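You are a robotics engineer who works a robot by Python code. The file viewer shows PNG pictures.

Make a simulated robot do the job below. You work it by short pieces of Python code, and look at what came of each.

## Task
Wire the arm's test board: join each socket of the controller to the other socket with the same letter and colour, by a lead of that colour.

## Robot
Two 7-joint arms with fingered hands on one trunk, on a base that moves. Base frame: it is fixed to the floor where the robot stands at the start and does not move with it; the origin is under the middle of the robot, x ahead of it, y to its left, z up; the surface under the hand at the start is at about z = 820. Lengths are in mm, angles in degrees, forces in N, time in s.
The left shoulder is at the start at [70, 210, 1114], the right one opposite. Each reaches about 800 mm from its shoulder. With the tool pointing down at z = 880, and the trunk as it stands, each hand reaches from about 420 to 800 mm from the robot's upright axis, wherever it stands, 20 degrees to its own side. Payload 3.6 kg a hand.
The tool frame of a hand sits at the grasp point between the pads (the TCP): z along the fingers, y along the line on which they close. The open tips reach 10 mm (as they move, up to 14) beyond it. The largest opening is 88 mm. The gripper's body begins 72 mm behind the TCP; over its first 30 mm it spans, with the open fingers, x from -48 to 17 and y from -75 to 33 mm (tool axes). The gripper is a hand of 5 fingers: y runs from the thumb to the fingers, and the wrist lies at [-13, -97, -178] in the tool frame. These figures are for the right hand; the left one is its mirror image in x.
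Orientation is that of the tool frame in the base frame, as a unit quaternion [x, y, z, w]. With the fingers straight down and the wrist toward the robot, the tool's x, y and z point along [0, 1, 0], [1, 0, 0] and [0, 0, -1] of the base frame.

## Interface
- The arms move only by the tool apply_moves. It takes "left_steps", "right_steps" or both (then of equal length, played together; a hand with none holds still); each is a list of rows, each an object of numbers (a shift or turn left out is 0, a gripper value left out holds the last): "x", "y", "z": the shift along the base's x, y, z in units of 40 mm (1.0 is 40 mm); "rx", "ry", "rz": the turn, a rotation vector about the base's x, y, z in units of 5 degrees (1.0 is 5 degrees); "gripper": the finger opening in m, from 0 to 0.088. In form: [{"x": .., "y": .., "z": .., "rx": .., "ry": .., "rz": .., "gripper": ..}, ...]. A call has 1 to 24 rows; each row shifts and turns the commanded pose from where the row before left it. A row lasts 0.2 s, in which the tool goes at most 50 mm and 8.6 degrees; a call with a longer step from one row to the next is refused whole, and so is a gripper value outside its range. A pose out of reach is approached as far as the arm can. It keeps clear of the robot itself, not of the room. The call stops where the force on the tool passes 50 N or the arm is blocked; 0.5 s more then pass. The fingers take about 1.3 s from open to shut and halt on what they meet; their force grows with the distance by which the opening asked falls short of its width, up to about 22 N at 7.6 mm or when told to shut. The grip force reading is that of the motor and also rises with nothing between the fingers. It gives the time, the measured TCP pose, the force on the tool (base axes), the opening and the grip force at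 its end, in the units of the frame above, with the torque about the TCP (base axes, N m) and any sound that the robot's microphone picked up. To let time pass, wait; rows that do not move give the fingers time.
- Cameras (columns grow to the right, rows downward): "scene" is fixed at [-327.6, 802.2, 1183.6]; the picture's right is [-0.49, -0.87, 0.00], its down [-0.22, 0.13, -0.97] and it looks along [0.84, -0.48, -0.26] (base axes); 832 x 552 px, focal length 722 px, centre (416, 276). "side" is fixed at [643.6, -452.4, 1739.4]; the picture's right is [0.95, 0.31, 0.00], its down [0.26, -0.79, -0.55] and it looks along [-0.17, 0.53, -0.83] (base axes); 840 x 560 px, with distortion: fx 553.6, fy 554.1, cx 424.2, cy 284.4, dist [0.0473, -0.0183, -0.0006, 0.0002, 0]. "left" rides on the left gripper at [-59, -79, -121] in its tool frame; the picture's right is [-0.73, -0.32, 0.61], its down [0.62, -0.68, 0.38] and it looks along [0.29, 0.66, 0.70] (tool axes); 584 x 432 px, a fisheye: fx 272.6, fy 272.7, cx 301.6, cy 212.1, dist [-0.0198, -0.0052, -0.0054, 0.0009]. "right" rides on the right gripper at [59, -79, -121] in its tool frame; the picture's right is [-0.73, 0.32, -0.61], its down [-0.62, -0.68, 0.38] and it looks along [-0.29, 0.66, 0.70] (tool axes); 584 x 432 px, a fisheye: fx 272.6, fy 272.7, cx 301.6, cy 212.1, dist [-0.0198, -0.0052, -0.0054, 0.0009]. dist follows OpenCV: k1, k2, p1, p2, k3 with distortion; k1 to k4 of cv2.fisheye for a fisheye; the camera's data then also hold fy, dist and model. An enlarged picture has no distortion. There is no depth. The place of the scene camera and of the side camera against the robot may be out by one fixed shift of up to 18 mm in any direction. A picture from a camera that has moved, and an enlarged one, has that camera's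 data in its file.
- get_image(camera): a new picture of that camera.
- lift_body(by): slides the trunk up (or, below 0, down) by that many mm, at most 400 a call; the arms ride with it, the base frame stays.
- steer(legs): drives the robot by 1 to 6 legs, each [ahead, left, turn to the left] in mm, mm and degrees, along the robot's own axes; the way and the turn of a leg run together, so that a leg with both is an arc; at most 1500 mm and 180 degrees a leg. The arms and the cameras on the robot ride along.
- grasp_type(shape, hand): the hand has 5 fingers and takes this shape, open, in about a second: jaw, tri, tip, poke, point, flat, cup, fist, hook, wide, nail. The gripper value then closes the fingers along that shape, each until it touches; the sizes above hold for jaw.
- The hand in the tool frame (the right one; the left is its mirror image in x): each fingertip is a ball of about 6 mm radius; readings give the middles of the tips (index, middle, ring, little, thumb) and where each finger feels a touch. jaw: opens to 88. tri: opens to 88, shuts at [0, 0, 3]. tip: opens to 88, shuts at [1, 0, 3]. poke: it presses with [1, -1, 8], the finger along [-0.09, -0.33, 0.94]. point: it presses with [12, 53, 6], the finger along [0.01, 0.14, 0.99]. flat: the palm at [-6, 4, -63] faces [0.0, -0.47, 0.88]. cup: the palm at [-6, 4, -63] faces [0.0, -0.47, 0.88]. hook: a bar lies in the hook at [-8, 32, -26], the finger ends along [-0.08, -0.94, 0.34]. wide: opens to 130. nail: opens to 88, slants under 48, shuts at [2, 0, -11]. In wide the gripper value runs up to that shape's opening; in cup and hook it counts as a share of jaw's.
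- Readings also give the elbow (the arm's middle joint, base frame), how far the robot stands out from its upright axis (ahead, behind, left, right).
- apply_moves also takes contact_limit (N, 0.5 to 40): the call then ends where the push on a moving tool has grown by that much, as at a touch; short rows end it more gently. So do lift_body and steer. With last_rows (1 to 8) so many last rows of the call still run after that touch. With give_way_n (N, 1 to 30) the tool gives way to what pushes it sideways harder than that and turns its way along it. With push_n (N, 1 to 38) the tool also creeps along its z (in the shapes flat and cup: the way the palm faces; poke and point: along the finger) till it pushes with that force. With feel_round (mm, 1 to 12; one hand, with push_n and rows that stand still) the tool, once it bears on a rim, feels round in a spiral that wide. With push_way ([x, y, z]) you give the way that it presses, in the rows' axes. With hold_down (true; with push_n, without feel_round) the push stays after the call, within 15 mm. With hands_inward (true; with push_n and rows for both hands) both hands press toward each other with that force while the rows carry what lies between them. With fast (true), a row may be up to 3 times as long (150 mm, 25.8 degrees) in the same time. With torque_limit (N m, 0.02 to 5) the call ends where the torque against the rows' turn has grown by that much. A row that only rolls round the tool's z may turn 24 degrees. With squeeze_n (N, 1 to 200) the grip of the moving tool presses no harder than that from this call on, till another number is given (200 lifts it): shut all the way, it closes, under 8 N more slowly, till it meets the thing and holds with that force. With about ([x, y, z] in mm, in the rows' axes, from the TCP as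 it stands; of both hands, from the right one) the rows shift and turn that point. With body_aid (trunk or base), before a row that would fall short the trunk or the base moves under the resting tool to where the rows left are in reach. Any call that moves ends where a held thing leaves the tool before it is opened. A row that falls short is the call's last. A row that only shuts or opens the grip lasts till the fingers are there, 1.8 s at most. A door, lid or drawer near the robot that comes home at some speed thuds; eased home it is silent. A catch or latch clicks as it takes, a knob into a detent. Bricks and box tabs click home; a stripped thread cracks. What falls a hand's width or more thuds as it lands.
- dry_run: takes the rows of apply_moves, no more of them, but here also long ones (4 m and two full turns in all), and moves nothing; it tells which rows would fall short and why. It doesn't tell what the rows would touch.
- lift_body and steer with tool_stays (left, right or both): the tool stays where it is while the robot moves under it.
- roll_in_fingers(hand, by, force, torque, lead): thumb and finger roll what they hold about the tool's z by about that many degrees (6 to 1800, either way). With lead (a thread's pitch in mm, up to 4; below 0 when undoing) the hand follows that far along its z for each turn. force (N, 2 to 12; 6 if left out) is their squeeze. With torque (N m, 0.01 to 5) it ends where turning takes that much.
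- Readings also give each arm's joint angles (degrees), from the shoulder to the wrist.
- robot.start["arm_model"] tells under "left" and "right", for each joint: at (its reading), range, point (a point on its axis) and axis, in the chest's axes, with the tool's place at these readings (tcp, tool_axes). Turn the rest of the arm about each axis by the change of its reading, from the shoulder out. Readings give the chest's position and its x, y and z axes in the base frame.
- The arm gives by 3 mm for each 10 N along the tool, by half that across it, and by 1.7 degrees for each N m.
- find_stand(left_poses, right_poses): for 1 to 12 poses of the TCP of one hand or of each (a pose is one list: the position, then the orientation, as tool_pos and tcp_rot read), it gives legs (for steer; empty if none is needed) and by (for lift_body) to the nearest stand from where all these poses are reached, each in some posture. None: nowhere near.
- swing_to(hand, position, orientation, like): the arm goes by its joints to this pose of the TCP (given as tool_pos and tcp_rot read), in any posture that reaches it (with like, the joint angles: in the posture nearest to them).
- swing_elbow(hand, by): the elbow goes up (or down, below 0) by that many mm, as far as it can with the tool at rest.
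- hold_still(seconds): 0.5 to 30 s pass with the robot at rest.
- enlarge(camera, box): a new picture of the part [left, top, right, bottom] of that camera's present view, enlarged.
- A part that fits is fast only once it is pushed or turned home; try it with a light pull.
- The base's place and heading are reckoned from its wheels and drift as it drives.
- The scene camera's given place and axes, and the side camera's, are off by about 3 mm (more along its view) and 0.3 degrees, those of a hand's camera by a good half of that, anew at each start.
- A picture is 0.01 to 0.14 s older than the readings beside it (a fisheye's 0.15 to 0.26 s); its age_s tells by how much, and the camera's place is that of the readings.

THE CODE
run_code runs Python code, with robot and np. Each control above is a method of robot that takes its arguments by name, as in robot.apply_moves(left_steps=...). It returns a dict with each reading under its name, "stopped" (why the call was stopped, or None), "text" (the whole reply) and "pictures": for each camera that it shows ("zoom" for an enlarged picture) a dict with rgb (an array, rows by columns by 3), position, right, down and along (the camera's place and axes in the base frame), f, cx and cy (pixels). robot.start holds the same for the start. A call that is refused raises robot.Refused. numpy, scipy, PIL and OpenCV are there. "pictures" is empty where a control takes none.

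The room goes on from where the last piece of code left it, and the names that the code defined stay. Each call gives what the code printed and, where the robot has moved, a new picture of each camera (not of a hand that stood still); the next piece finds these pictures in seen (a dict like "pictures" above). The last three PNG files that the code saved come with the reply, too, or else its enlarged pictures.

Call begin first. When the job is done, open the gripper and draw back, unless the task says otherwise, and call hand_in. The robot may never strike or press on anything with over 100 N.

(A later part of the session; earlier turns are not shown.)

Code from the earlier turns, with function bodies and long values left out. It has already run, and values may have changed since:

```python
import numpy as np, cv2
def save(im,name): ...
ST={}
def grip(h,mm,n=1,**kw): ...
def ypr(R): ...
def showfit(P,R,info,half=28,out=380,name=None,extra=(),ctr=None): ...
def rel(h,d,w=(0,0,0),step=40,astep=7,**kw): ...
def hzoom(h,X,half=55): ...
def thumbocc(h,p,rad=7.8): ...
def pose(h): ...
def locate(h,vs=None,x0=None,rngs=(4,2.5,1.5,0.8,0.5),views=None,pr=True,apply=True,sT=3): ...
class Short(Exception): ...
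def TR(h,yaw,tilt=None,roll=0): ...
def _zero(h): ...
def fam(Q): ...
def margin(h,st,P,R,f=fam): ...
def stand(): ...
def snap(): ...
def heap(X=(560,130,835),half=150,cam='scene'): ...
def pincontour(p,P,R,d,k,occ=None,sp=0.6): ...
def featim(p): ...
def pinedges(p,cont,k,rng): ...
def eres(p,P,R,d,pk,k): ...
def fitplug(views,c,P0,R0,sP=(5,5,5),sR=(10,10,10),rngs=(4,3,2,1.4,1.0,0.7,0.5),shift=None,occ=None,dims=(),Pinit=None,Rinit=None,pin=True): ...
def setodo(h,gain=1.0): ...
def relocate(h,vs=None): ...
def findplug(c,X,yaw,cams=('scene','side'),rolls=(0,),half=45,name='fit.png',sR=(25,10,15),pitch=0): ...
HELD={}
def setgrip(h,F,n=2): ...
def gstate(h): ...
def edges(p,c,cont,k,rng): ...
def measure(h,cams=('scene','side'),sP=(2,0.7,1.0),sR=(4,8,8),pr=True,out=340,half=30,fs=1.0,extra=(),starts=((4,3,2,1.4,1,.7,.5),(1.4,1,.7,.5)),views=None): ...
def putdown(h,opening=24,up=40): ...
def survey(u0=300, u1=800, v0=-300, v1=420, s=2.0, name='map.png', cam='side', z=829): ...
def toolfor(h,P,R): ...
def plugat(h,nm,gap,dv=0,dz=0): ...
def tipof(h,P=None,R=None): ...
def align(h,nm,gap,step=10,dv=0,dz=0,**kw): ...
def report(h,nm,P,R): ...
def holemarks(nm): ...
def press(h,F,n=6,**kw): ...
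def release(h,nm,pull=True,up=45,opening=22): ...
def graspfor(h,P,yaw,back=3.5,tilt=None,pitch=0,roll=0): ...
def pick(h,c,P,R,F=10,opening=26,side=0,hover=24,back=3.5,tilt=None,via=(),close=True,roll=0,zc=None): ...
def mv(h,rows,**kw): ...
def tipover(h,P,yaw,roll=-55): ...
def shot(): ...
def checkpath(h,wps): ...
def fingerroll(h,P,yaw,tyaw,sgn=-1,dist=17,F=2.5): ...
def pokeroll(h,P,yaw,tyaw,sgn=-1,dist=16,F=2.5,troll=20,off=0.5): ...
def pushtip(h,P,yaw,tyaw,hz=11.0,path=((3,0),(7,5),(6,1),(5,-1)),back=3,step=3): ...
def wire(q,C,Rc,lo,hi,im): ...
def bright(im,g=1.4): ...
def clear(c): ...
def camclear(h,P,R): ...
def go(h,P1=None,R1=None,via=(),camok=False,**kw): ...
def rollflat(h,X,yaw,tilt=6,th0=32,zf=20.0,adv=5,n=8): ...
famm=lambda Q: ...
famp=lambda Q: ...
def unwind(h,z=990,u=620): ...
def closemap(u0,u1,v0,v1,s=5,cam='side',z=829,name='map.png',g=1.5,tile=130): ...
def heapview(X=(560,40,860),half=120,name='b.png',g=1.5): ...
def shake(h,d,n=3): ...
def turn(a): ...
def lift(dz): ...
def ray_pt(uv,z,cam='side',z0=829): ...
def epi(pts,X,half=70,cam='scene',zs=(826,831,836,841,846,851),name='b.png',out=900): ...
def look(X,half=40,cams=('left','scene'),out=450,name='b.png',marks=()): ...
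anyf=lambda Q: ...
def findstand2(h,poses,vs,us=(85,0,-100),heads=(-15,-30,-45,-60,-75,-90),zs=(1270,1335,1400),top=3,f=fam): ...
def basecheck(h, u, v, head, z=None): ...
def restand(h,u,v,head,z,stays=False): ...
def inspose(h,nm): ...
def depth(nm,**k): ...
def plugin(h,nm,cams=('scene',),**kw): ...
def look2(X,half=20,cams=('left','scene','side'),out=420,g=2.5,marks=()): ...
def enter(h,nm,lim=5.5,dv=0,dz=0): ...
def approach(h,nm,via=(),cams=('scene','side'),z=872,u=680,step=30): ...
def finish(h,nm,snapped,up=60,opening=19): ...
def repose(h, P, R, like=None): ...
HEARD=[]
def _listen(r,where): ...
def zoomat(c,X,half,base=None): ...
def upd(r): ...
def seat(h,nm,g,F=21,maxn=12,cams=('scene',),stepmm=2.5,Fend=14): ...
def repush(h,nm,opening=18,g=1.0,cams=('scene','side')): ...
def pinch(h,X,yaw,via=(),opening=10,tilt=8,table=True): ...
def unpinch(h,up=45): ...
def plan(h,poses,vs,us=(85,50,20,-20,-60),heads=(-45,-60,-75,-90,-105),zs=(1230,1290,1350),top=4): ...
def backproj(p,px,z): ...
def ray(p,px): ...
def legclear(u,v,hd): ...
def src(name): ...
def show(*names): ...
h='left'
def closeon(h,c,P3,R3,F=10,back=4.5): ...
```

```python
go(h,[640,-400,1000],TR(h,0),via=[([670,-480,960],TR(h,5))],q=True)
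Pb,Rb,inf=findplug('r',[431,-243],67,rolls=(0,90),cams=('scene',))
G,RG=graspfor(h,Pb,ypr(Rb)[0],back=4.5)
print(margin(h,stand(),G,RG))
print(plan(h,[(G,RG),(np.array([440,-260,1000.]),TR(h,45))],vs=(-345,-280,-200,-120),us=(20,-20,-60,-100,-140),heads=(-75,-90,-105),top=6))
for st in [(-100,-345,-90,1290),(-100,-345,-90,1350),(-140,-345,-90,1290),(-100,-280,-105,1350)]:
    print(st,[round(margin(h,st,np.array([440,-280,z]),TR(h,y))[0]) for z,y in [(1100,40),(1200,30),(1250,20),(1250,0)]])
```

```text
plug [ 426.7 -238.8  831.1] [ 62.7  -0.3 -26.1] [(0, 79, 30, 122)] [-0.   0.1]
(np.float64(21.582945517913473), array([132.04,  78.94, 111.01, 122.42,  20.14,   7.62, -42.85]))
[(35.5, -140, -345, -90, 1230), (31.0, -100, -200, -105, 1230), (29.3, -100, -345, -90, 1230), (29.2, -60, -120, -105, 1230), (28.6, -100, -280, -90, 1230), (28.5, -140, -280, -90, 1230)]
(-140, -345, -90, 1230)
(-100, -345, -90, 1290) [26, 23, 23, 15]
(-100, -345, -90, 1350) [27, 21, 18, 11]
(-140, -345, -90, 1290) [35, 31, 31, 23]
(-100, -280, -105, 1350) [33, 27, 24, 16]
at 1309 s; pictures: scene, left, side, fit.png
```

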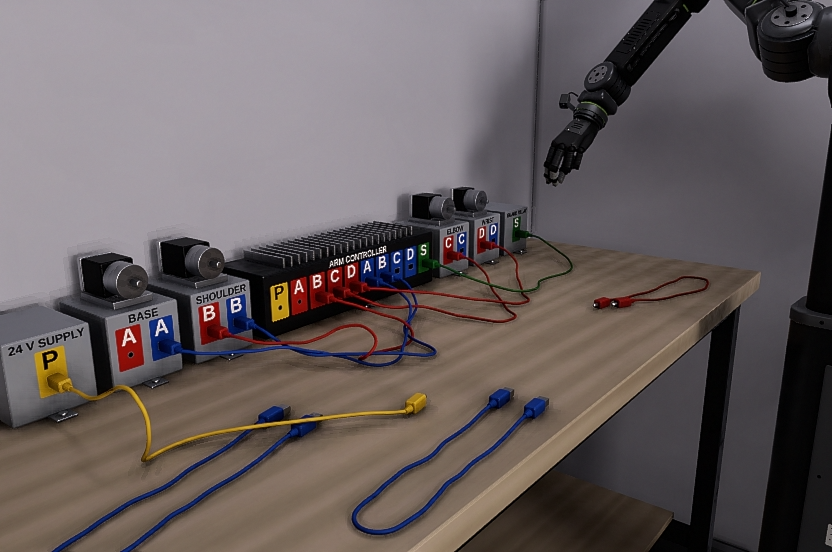

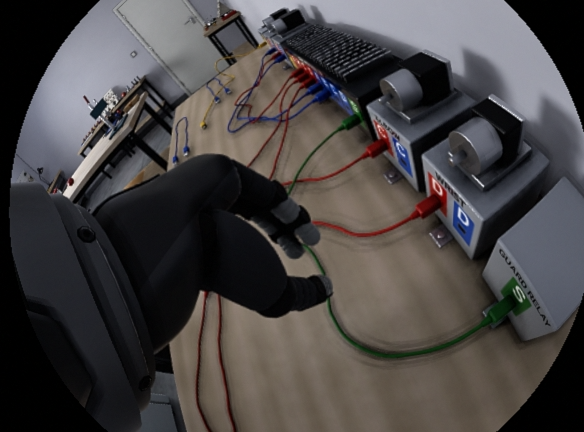

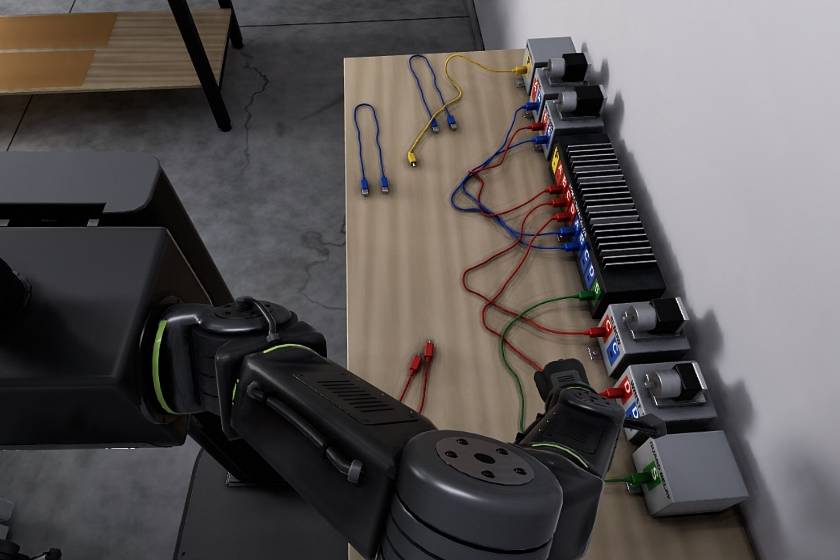

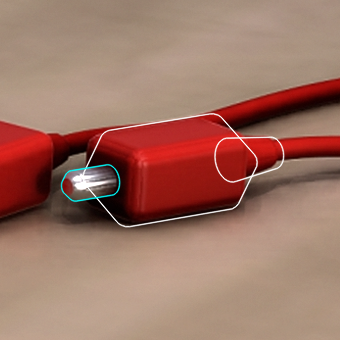

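```python
Pb,Rb,inf=findplug('r',[431,-243],67,rolls=(0,),cams=('scene','side'),sR=(25,5,5))
G,RG=graspfor(h,Pb,ypr(Rb)[0],back=4.5)
restand(h,-135,-335,-90,1232)
grip(h,23)
go(h,G+[0,0,45],RG,via=[([450,-290,930],TR(h,50))],q=True)
def refind(h,c,Pq,Rq):
    p=hzoom(h,Pq,60)
    P2,R2,inf=fitplug([p],c,Pq,Rq,sP=(12,12,0.3),sR=(2,2,4),shift=[0.01],occ=[thumbocc(h,p)],rngs=(12,8,6,4,3,2,1.2,.7))
    print('refind',(P2-Pq).round(1),ypr(R2).round(1),inf['n']); save(showfit(P2,R2,inf,half=40,out=400),'b.png'); return P2,R2
P2,R2=refind(h,'r',Pb,Rb)
print(np.round(ST['left_joint angles']))
```

```text
plug [ 430.  -245.5  829.4] [64.9 -1.  -2.8] [(0, 48, 31, 120), (1, 109, 20, 132)] [ 0.1 -0.   0.  -0.1]
drive None [-129.2 -329.   -90.4]
stand [-129. -329.  -90. 1241.] hand [ 461. -356. 1001.]
refind [3.8 1.8 0.2] [64.4 -0.9 -5.2] [(0, 99, 32, 111)]
[121.  69. 113.  91.  18.  47. -37.]
at 1314 s; pictures: scene, right, left, side, fit.png, b.png
```

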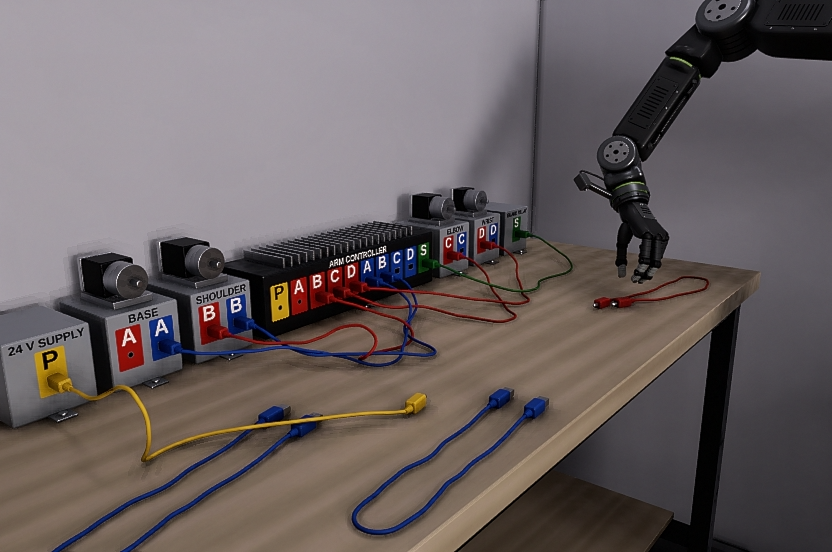

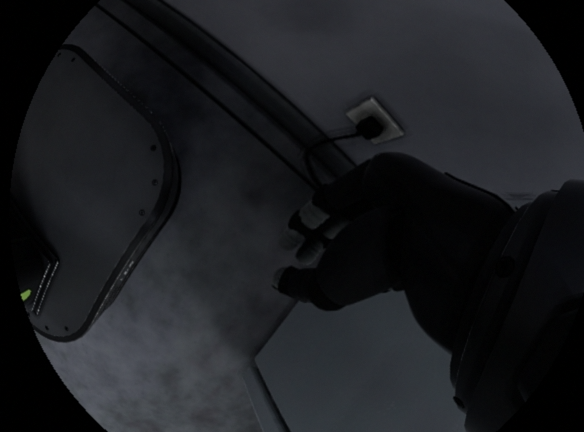

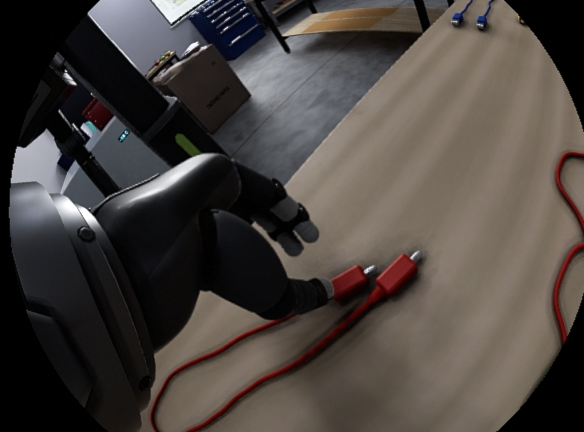

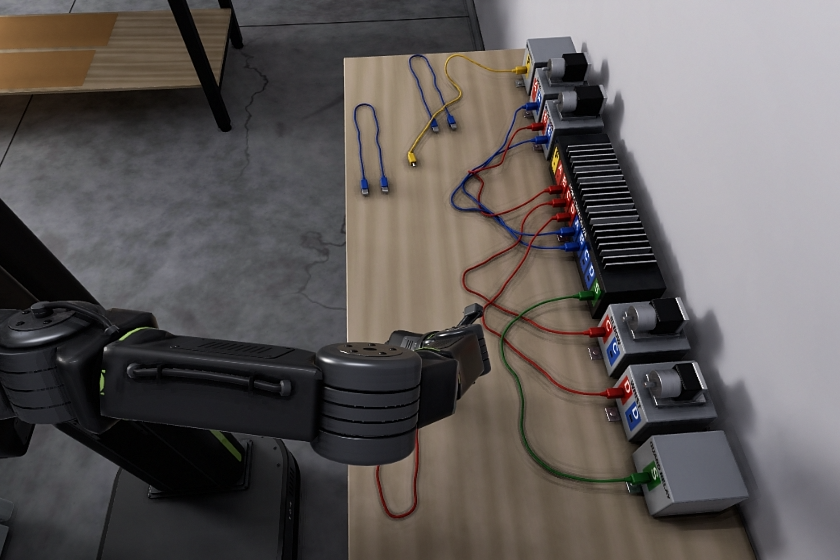

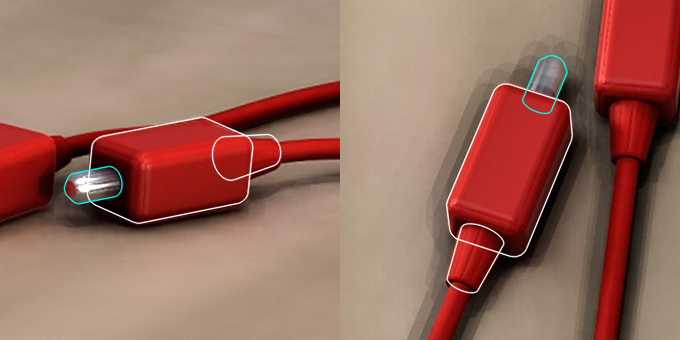

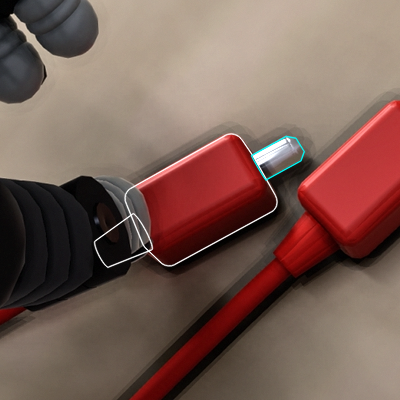

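```python
try:
    ims=pick(h,'r',P2,R2,F=10,opening=23,back=4.5,side=1.0)
except Short as e: print('Short',e)
a=look2(Pb,half=32,cams=('left','scene'),out=420,g=1.6); save(a,'b.png')
```

```text
hover fit [ 0.7 -0.5  0. ] [64.8 -0.9 -5. ] [(0, 66, 31, 102)]
STOPPED: stopped in row 6 (left hand): touch
touch z 837.3 []
low fit [2.8 0.2 0.6] [(0, 92, 26, 116)]
t 1320.7 w 11.9 F 10.6 [[-6.6, 11.9, 3.0], [7.4, 10.7, 2.6], [0.5, -10.7, 1.7]] ['[[-7.0, 8.5, 3.5], [7.4, 7.1, 2.7], -, -, [0.4, -7.1, 2.9]]']
at 1321 s; pictures: scene, left, side, fit.png, b.png
```

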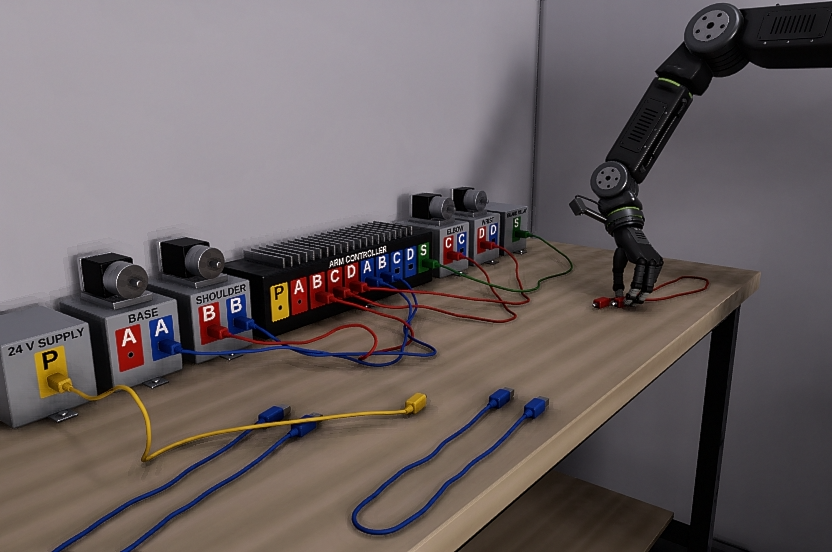

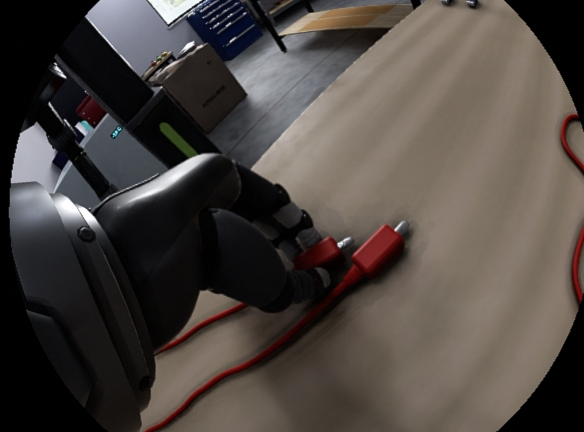

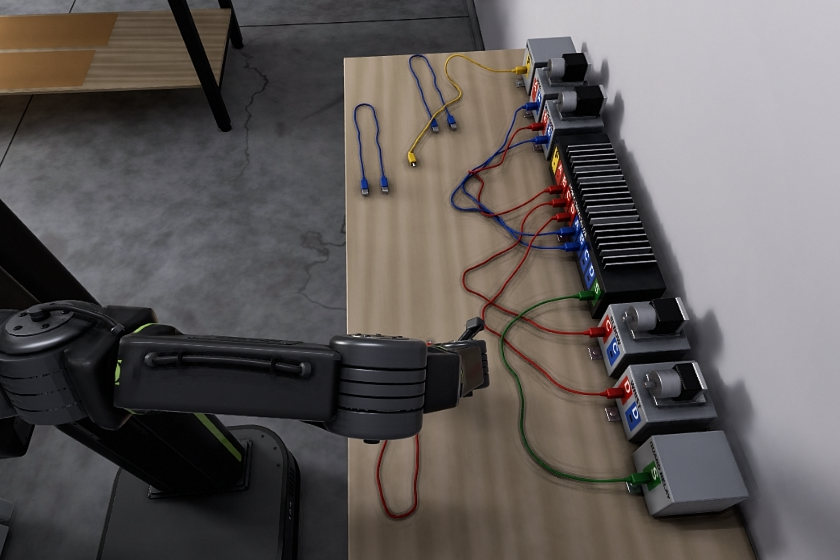

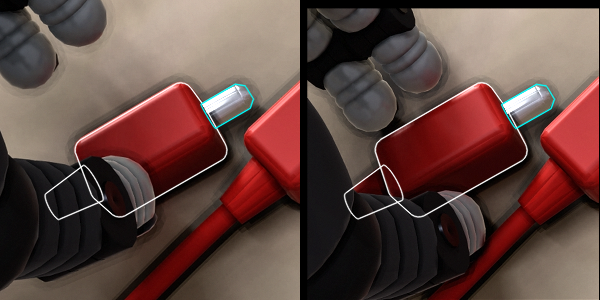

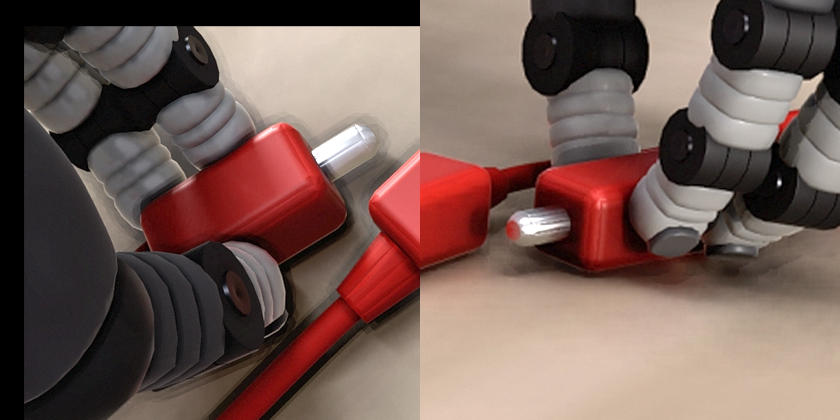

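```python
P,R=pose(h)
rel(h,[0,0,25],step=8)
go(h,[450,-250,1210],TR(h,30),via=[([435,-255,920],R),([445,-270,1060],TR(h,45))],step=18,q=True)
gstate(h); print(np.round(ST['left_joint angles']))
```

```text
t 1326.6 w 10.9 F 9.8 [[-7.3, 11.1, 3.9], [7.4, 10.7, 2.6], [0.5, -10.7, 1.7]] ['[[-6.7, 8.2, 3.1], [6.7, 7.3, 2.3], -, -, [0.2, -7.2, 1.4]]']
[143.  27.  67. 107.   8.  56. -84.]
at 1327 s; pictures: scene, left, side
```

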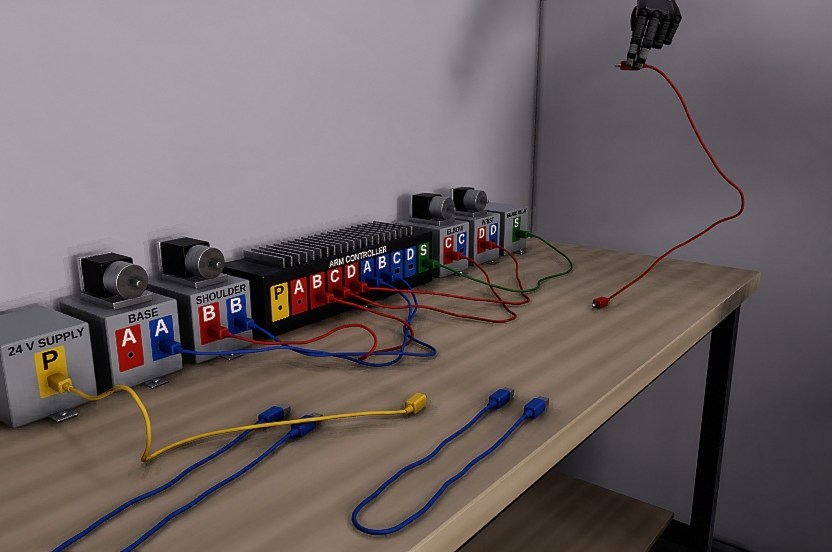

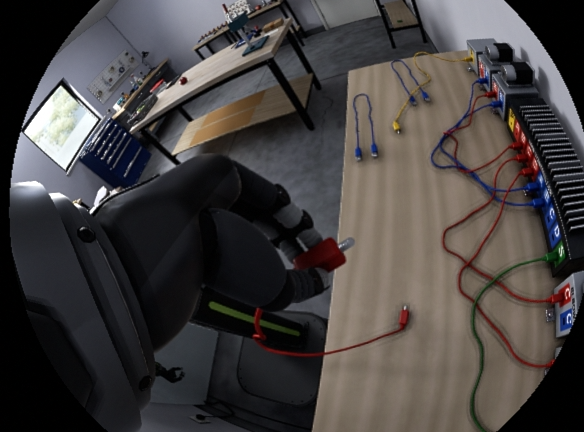

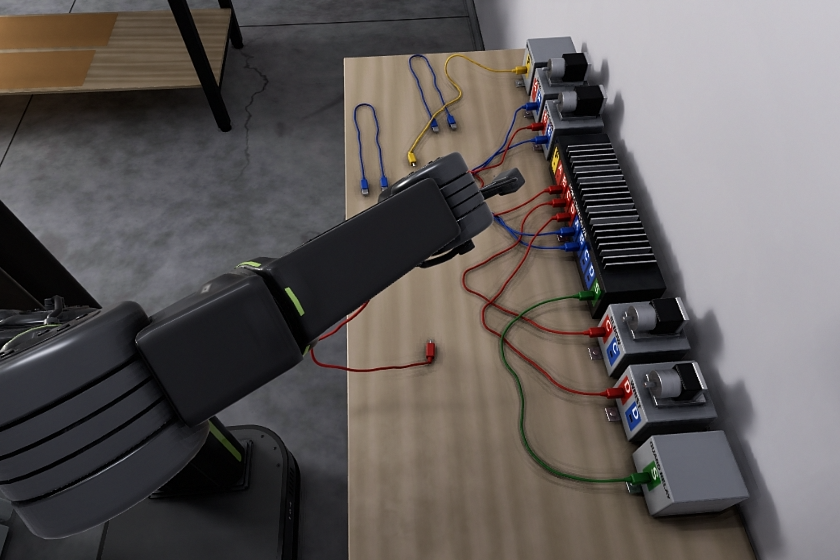

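```python
print(ST.get('left_elbow'))
restand(h,-120,-60,-90,1240)
gstate(h)
m=closemap(320,620,-330,150,s=2)
```

```text
[432.2, -417.4, 1451.8]
drive None [-123.   -62.4  -90.4]
stand [-123.  -62.  -90. 1239.] hand [ 458.   13. 1211.]
t 1329.3 w 11.6 F 9.6 [[-7.9, 11.2, 3.1], [7.4, 10.7, 2.6], [-0.1, -12.5, 2.0]] ['[[-6.8, 7.4, 3.0], [7.4, 7.3, 2.7], -, -, [-0.6, -7.9, 2.7]]']
at 1331 s; pictures: scene, right, left, side, map.png
```

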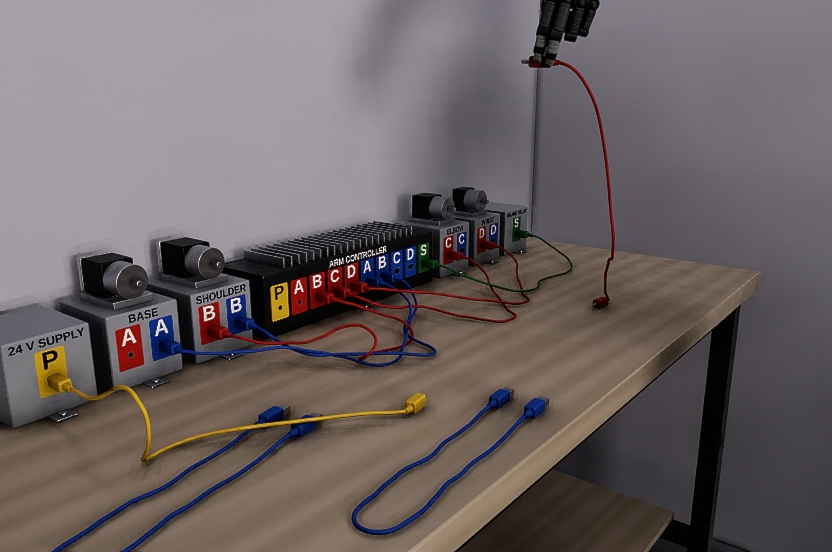

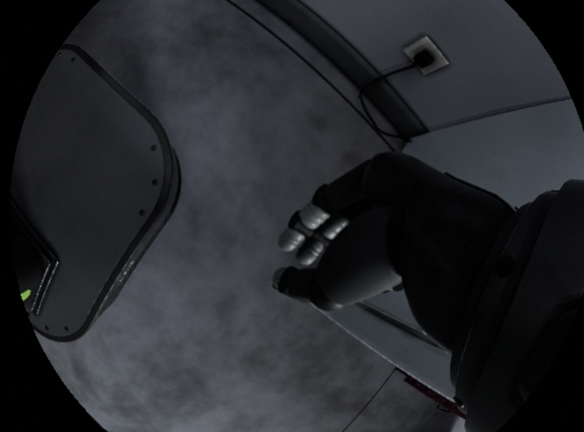

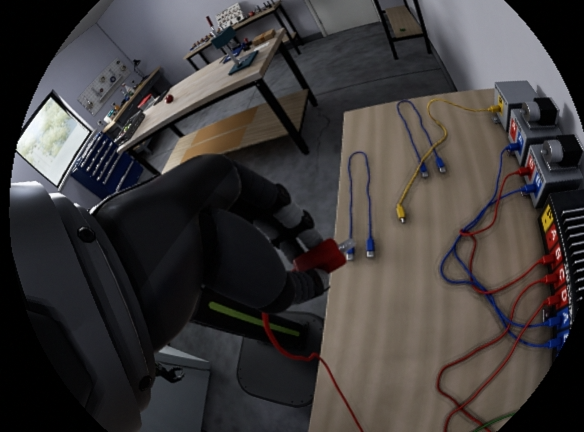

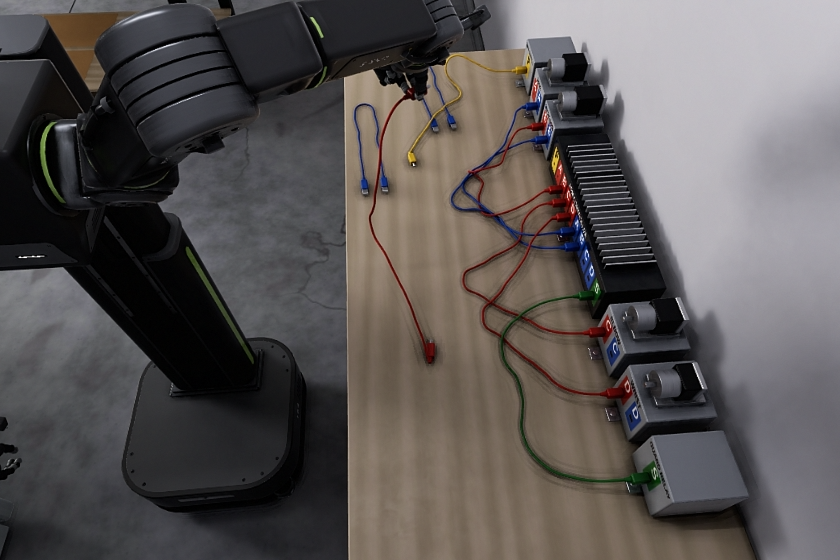

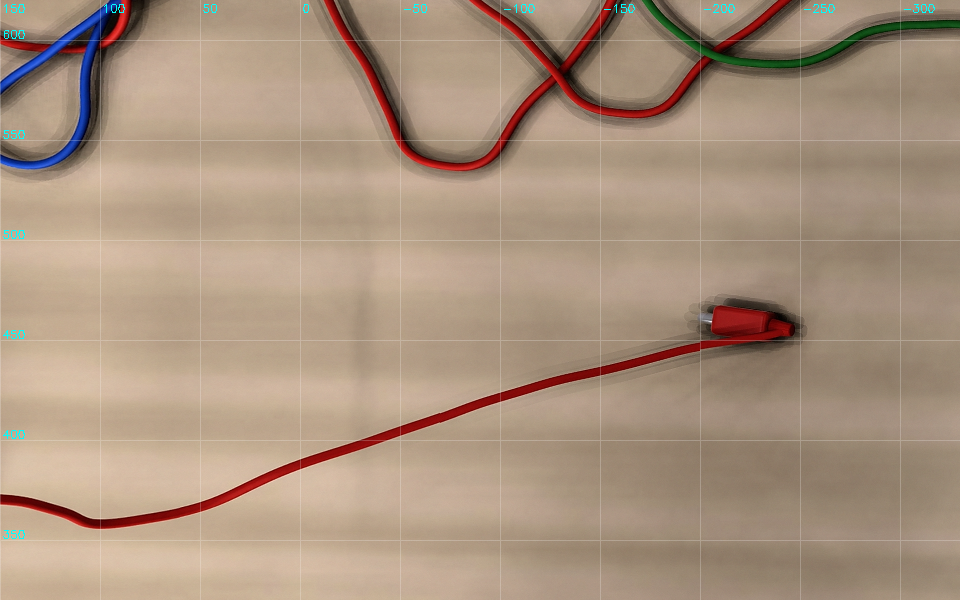

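```python
restand(h,-115,120,-90,1240)
m=closemap(320,620,-300,200,s=1.6,name='map0.png')
restand(h,-110,260,-90,1240)
gstate(h)
m=closemap(320,620,-200,300,s=1.6)
```

```text
drive None [-109.4  117.5  -90.8]
stand [-109.  117.  -91. 1240.] hand [ 468.  192. 1210.]
drive None [-109.7  257.9  -90.3]
stand [-110.  258.  -90. 1239.] hand [ 466.  340. 1211.]
t 1335.6 w 12.7 F 9.8 [[-7.0, 10.0, 3.3], [7.4, 10.7, 2.6], [-0.1, -12.5, 2.0]] ['[[-6.7, 6.9, 3.2], [7.3, 6.3, 3.4], -, -, [0.1, -8.1, 2.2]]']
at 1336 s; pictures: scene, right, left, side, map0.png, map.png
```

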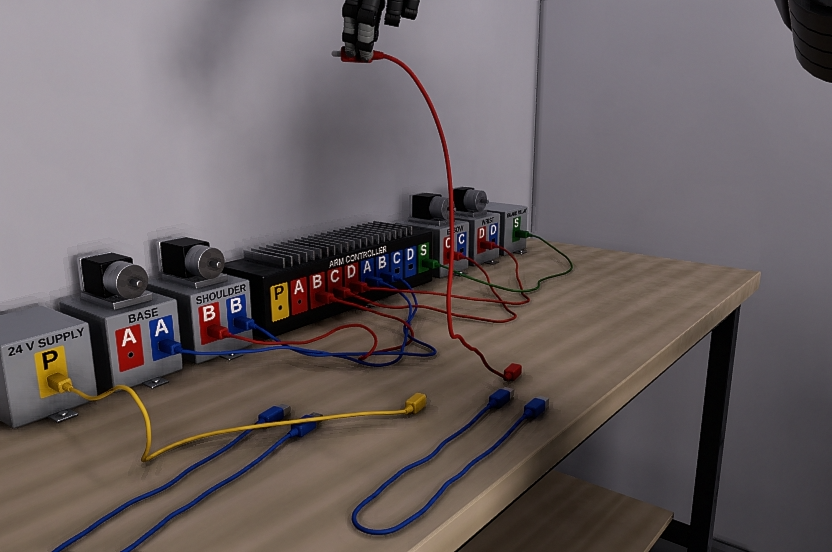

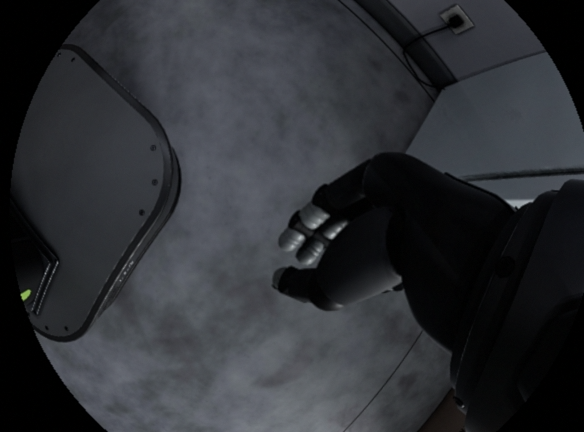

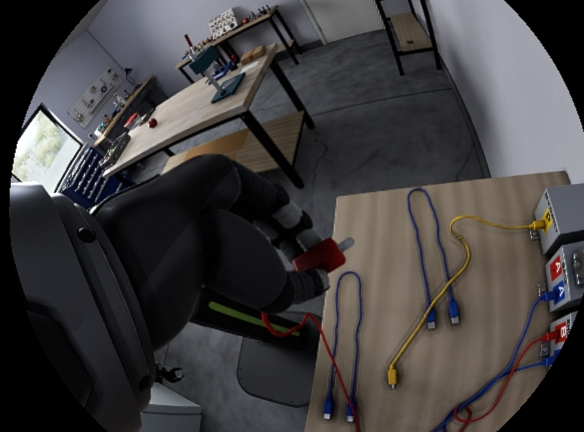

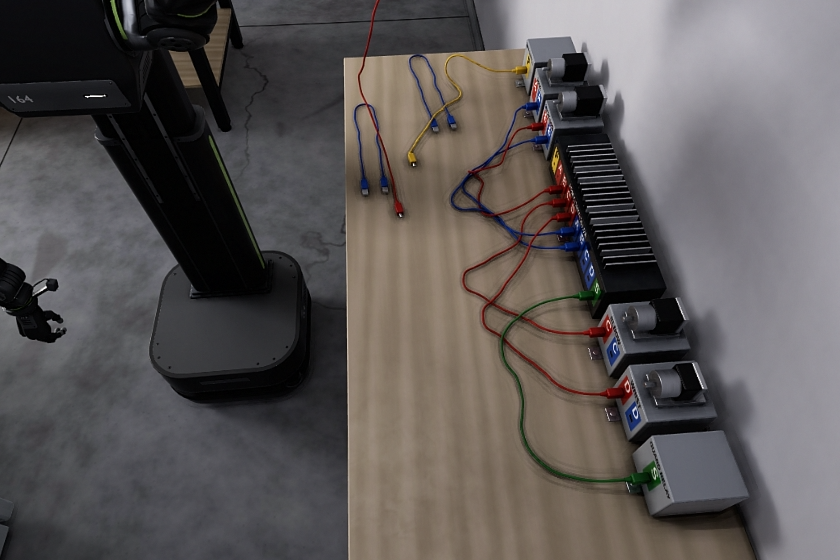

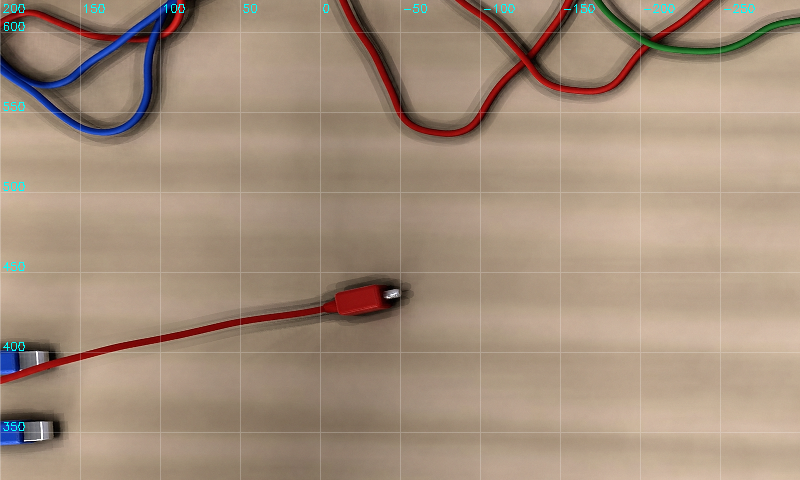

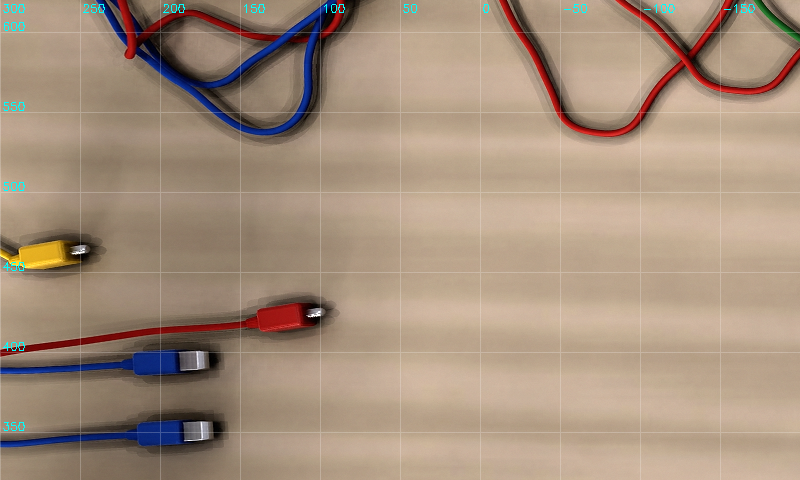

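```python
restand(h,45,240,-88,1240)
P,R=pose(h)
go(h,[665,370,1020],TR(h,5),via=[([650,330,1130],TR(h,18))],step=18,q=True)
gstate(h); print(np.round(ST['left_joint angles']))
print([ (st,[round(margin(h,st,P,R)[0]) for P,R in inspose(h,'dAr')]) for st in [stand(),(50,300,-88,1240),(50,360,-88,1240)]])
```

```text
drive None [ 38.4 242.1 -88. ]
stand [  38.  242.  -88. 1241.] hand [ 613.  343. 1211.]
t 1341.3 w 11.4 F 10.1 [[-7.0, 10.0, 3.3], [7.4, 10.7, 2.6], [-0.1, -12.5, 2.0]] ['[[-6.9, 7.1, 3.5], [6.9, 7.4, 3.5], -, -, [0.1, -8.4, 1.8]]']
[147.  49.  83. 111.   5.  12. -90.]
[((np.float64(38.43958914115049), np.float64(242.1028844568725), np.float64(-87.95606721213466), np.float64(1239.2298205678485)), [39, 17]), ((50, 300, -88, 1240), [36, 38]), ((50, 360, -88, 1240), [33, 31])]
at 1341 s; pictures: scene, right, left, side
```

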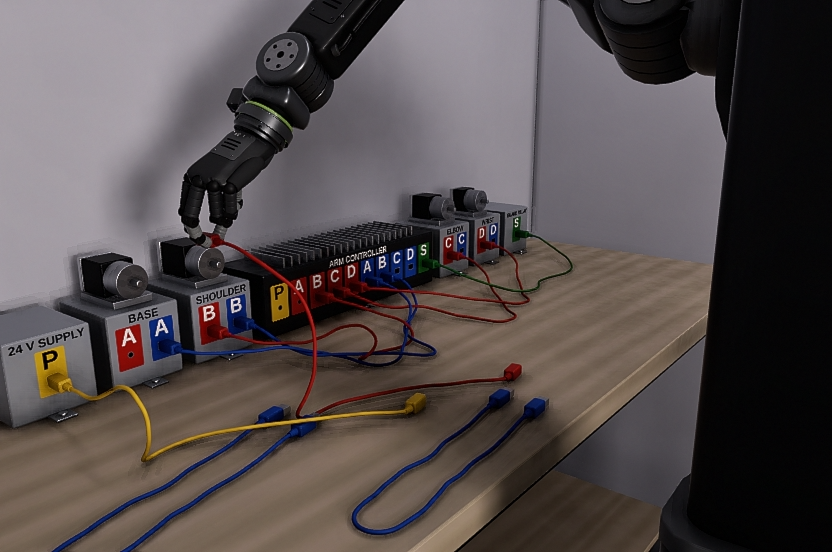

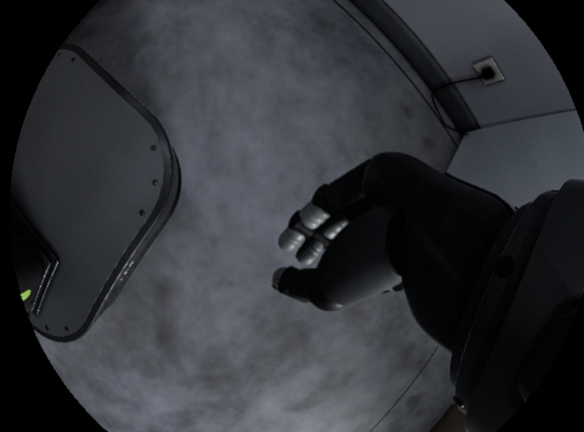

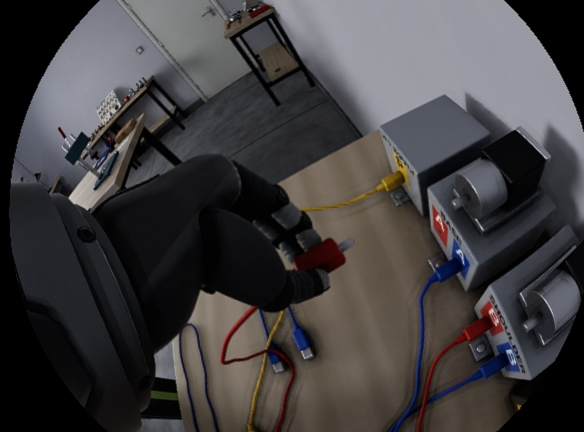

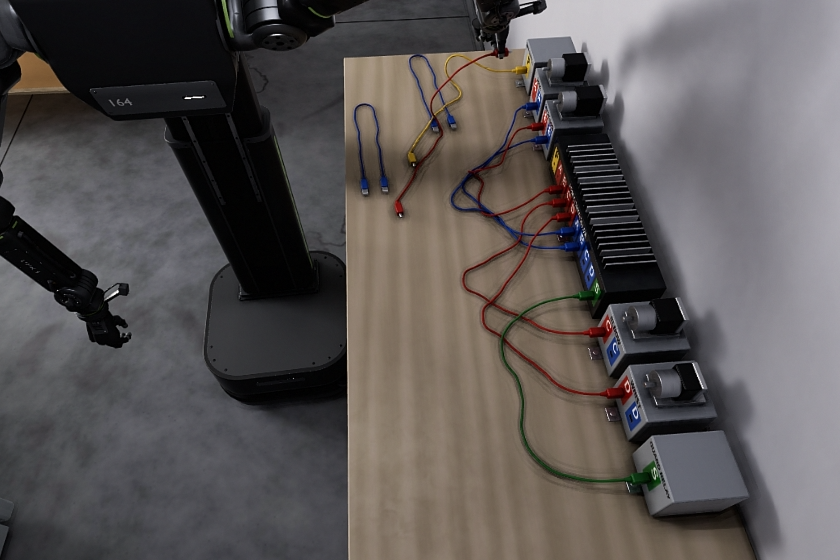

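```python
restand(h,45,295,-88,1240)
go(h,[665,425,920],TR(h,0),step=15,q=True)
relocate(h)
approach(h,'dAr',z=876,step=12,cams=('scene','side'))
```

```text
drive None [ 45.8 292.3 -87.8]
stand [  46.  292.  -88. 1240.] hand [ 672.  423. 1018.]
locate [-6.13  0.71 -1.04 -0.21  0.09  0.43] {'n': 37, 'tot': 195, 'med': 0.021, 'labs': ['dAb', 'dAr', 'dBr', 'dP'], 'sd': array([0.36, 0.47, 0.53, 0.21, 0.13, 0.11])}
RELOCATE FAILED
go left [686.8 426.4 876.4] err [-6.8  0.9 -0.4] [-0.2 -0.2  0.5] q [120  68 113  98   7   0 -84] F [ 0.3 -0.3 -0.2]
locate [-7.36  9.89  1.85 -0.14 -0.11  0.48] {'n': 62, 'tot': 152, 'med': 0.026, 'labs': ['dAb', 'dAr', 'dBr', 'dP'], 'sd': array([0.53, 1.49, 0.89, 0.2 , 0.2 , 0.09])}
held [683.8 436.8 871.1] [-2.1  0.6 -2.6] | in hand [ 4.4  0.5 -7.1] [-2.1  0.6 -2.7] [(0, 71, 19, 109), (1, 46, 0, 90), (2, 76, 28, 137)] sd [0.1 0.4 0.5 1.6 0.4 0.5] [ 1.1 -1.6 -0.6 -0.6]
locate [ 0.23  1.63 -3.33  0.19 -0.03  0.04] {'n': 61, 'tot': 162, 'med': 0.075, 'labs': ['dAb', 'dAr', 'dBr', 'dP'], 'sd': array([0.07, 0.12, 0.5 , 0.2 , 0.17, 0.04])}
held [714.  428.7 862.1] [ 2.5  0.  -2.8] | in hand [ 5.   0.1 -5.8] [ 0.5  0.6 -3.1] [(0, 86, 29, 107), (1, 51, 0, 95), (2, 80, 25, 134)] sd [0.1 0.3 0.4 1.4 0.3 0.4] [ 0.4  0.3 -0.5  0.5]
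   tip - socket [-31.31   2.44  -1.89] ypr [ 2.5  0.  -2.8]
q [111  69 120  90   8   8 -81] F [-0.6 -0.3  0.1]
at 1347 s; pictures: scene, right, left, side, appr.png
```

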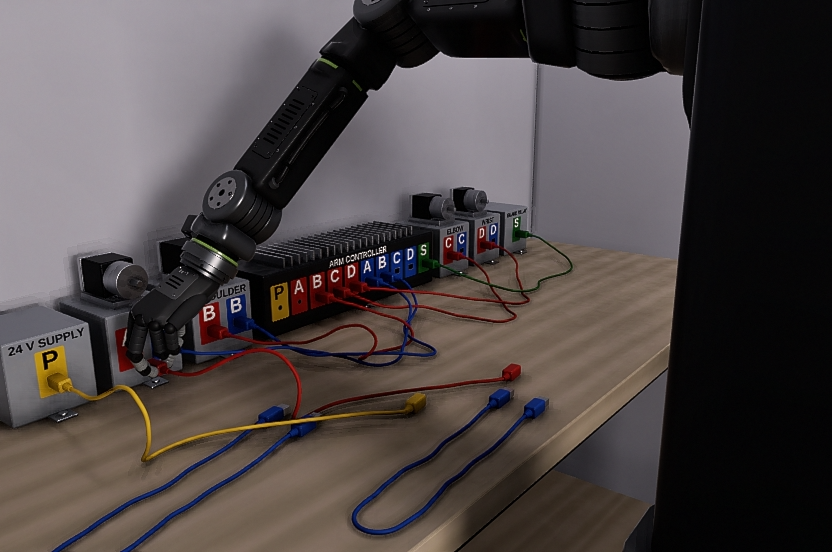

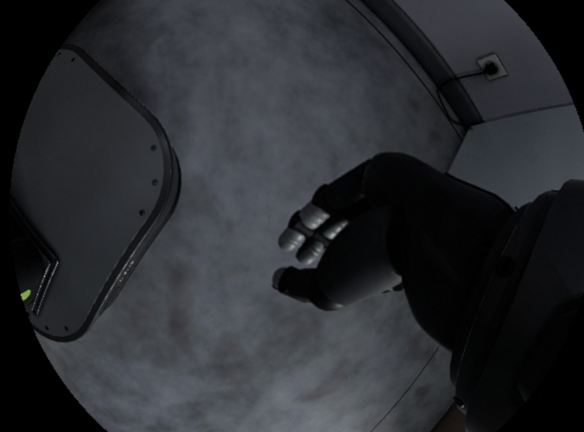

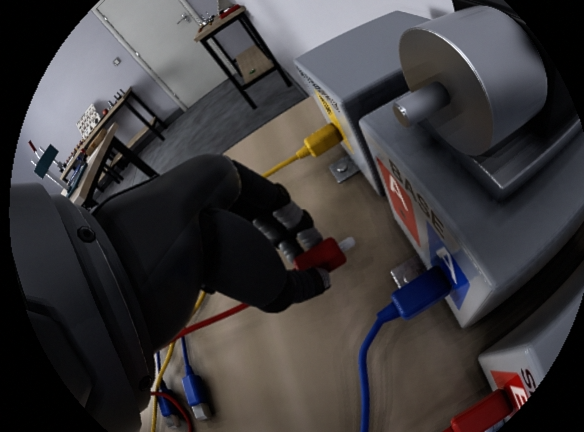

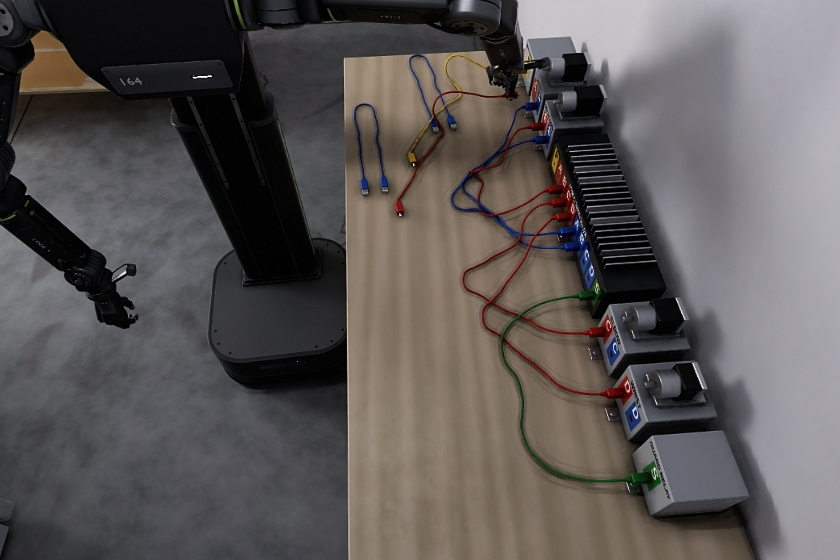

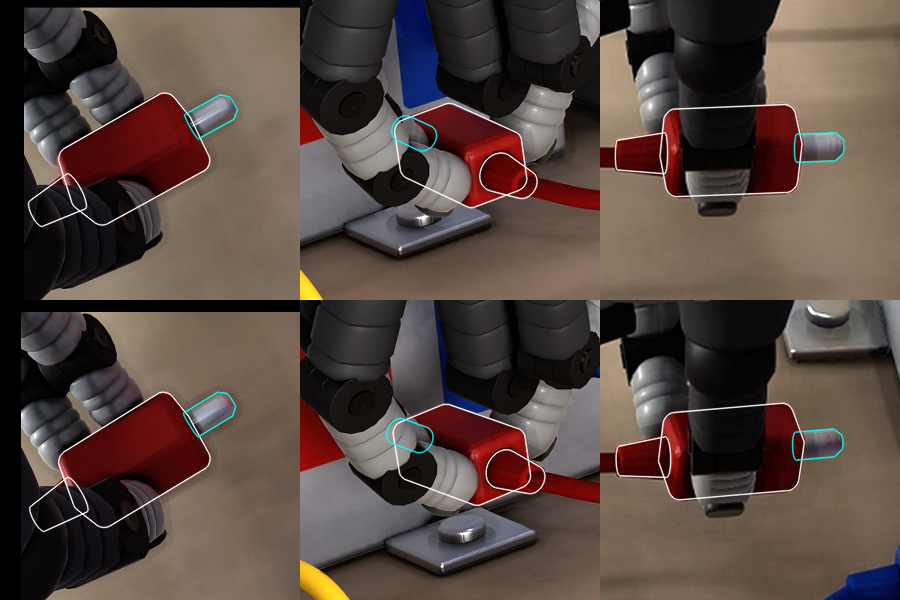

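```python
align(h,'dAr',28); locate(h)
P,R,i2=measure(h,cams=('scene','side'),out=300); report(h,'dAr',P,R); HELD[h]['ih0']=HELD[h]['ih']
print(plugin(h,'dAr',cams=('scene','side'))); print(HEARD[-2:])
```

```text
locate [ 0.5  -0.6  -1.5   0.06  0.06  0.53] {'n': 47, 'tot': 118, 'med': 0.065, 'labs': ['dAb', 'dBr', 'dP'], 'sd': array([0.08, 0.13, 0.64, 0.2 , 0.19, 0.04])}
held [717.9 426.3 863.3] [ 0.8 -0.2 -2.6] | in hand [ 5.1 -0.3 -5.3] [ 0.7  0.5 -2.7] [(0, 92, 33, 107), (1, 48, 0, 92), (2, 81, 27, 135)] sd [0.1 0.3 0.4 1.4 0.3 0.4] [0.1 0.2 0.2 0.5]
   tip - socket [-27.43  -0.73  -0.79] ypr [ 0.8 -0.2 -2.6]
go left [736.1 425.3 875.2] err [ 1.2  2.3 -5.9] [0.  0.3 0.6] q [112  71 119  84   6  11 -82] F [ 0.4 -0.4  0.3]
   tip - socket [-4.72 -3.42  6.72] ypr [-1.9  1.2 -1.4]
   tip - socket [-5.29 -0.33  0.47] ypr [-3.2  2.9 -0.7]
STOPPED: stopped in row 13 (left hand): touch
moved [ 5.9  0.9 -0.2] F [-1.3  0.3  0.1]
dAr gap 11.96 off [-0.  0.] [-0.2  0.1 -0.7] [(0, 4, 0, 80)]  
NOT ENTERED
(np.float64(11.956031495457864), False)
[(1246.6, 'move', 'heard: snap'), (1297.9, 'move', 'heard: snap')]
at 1355 s; pictures: scene, left, side, held.png
```

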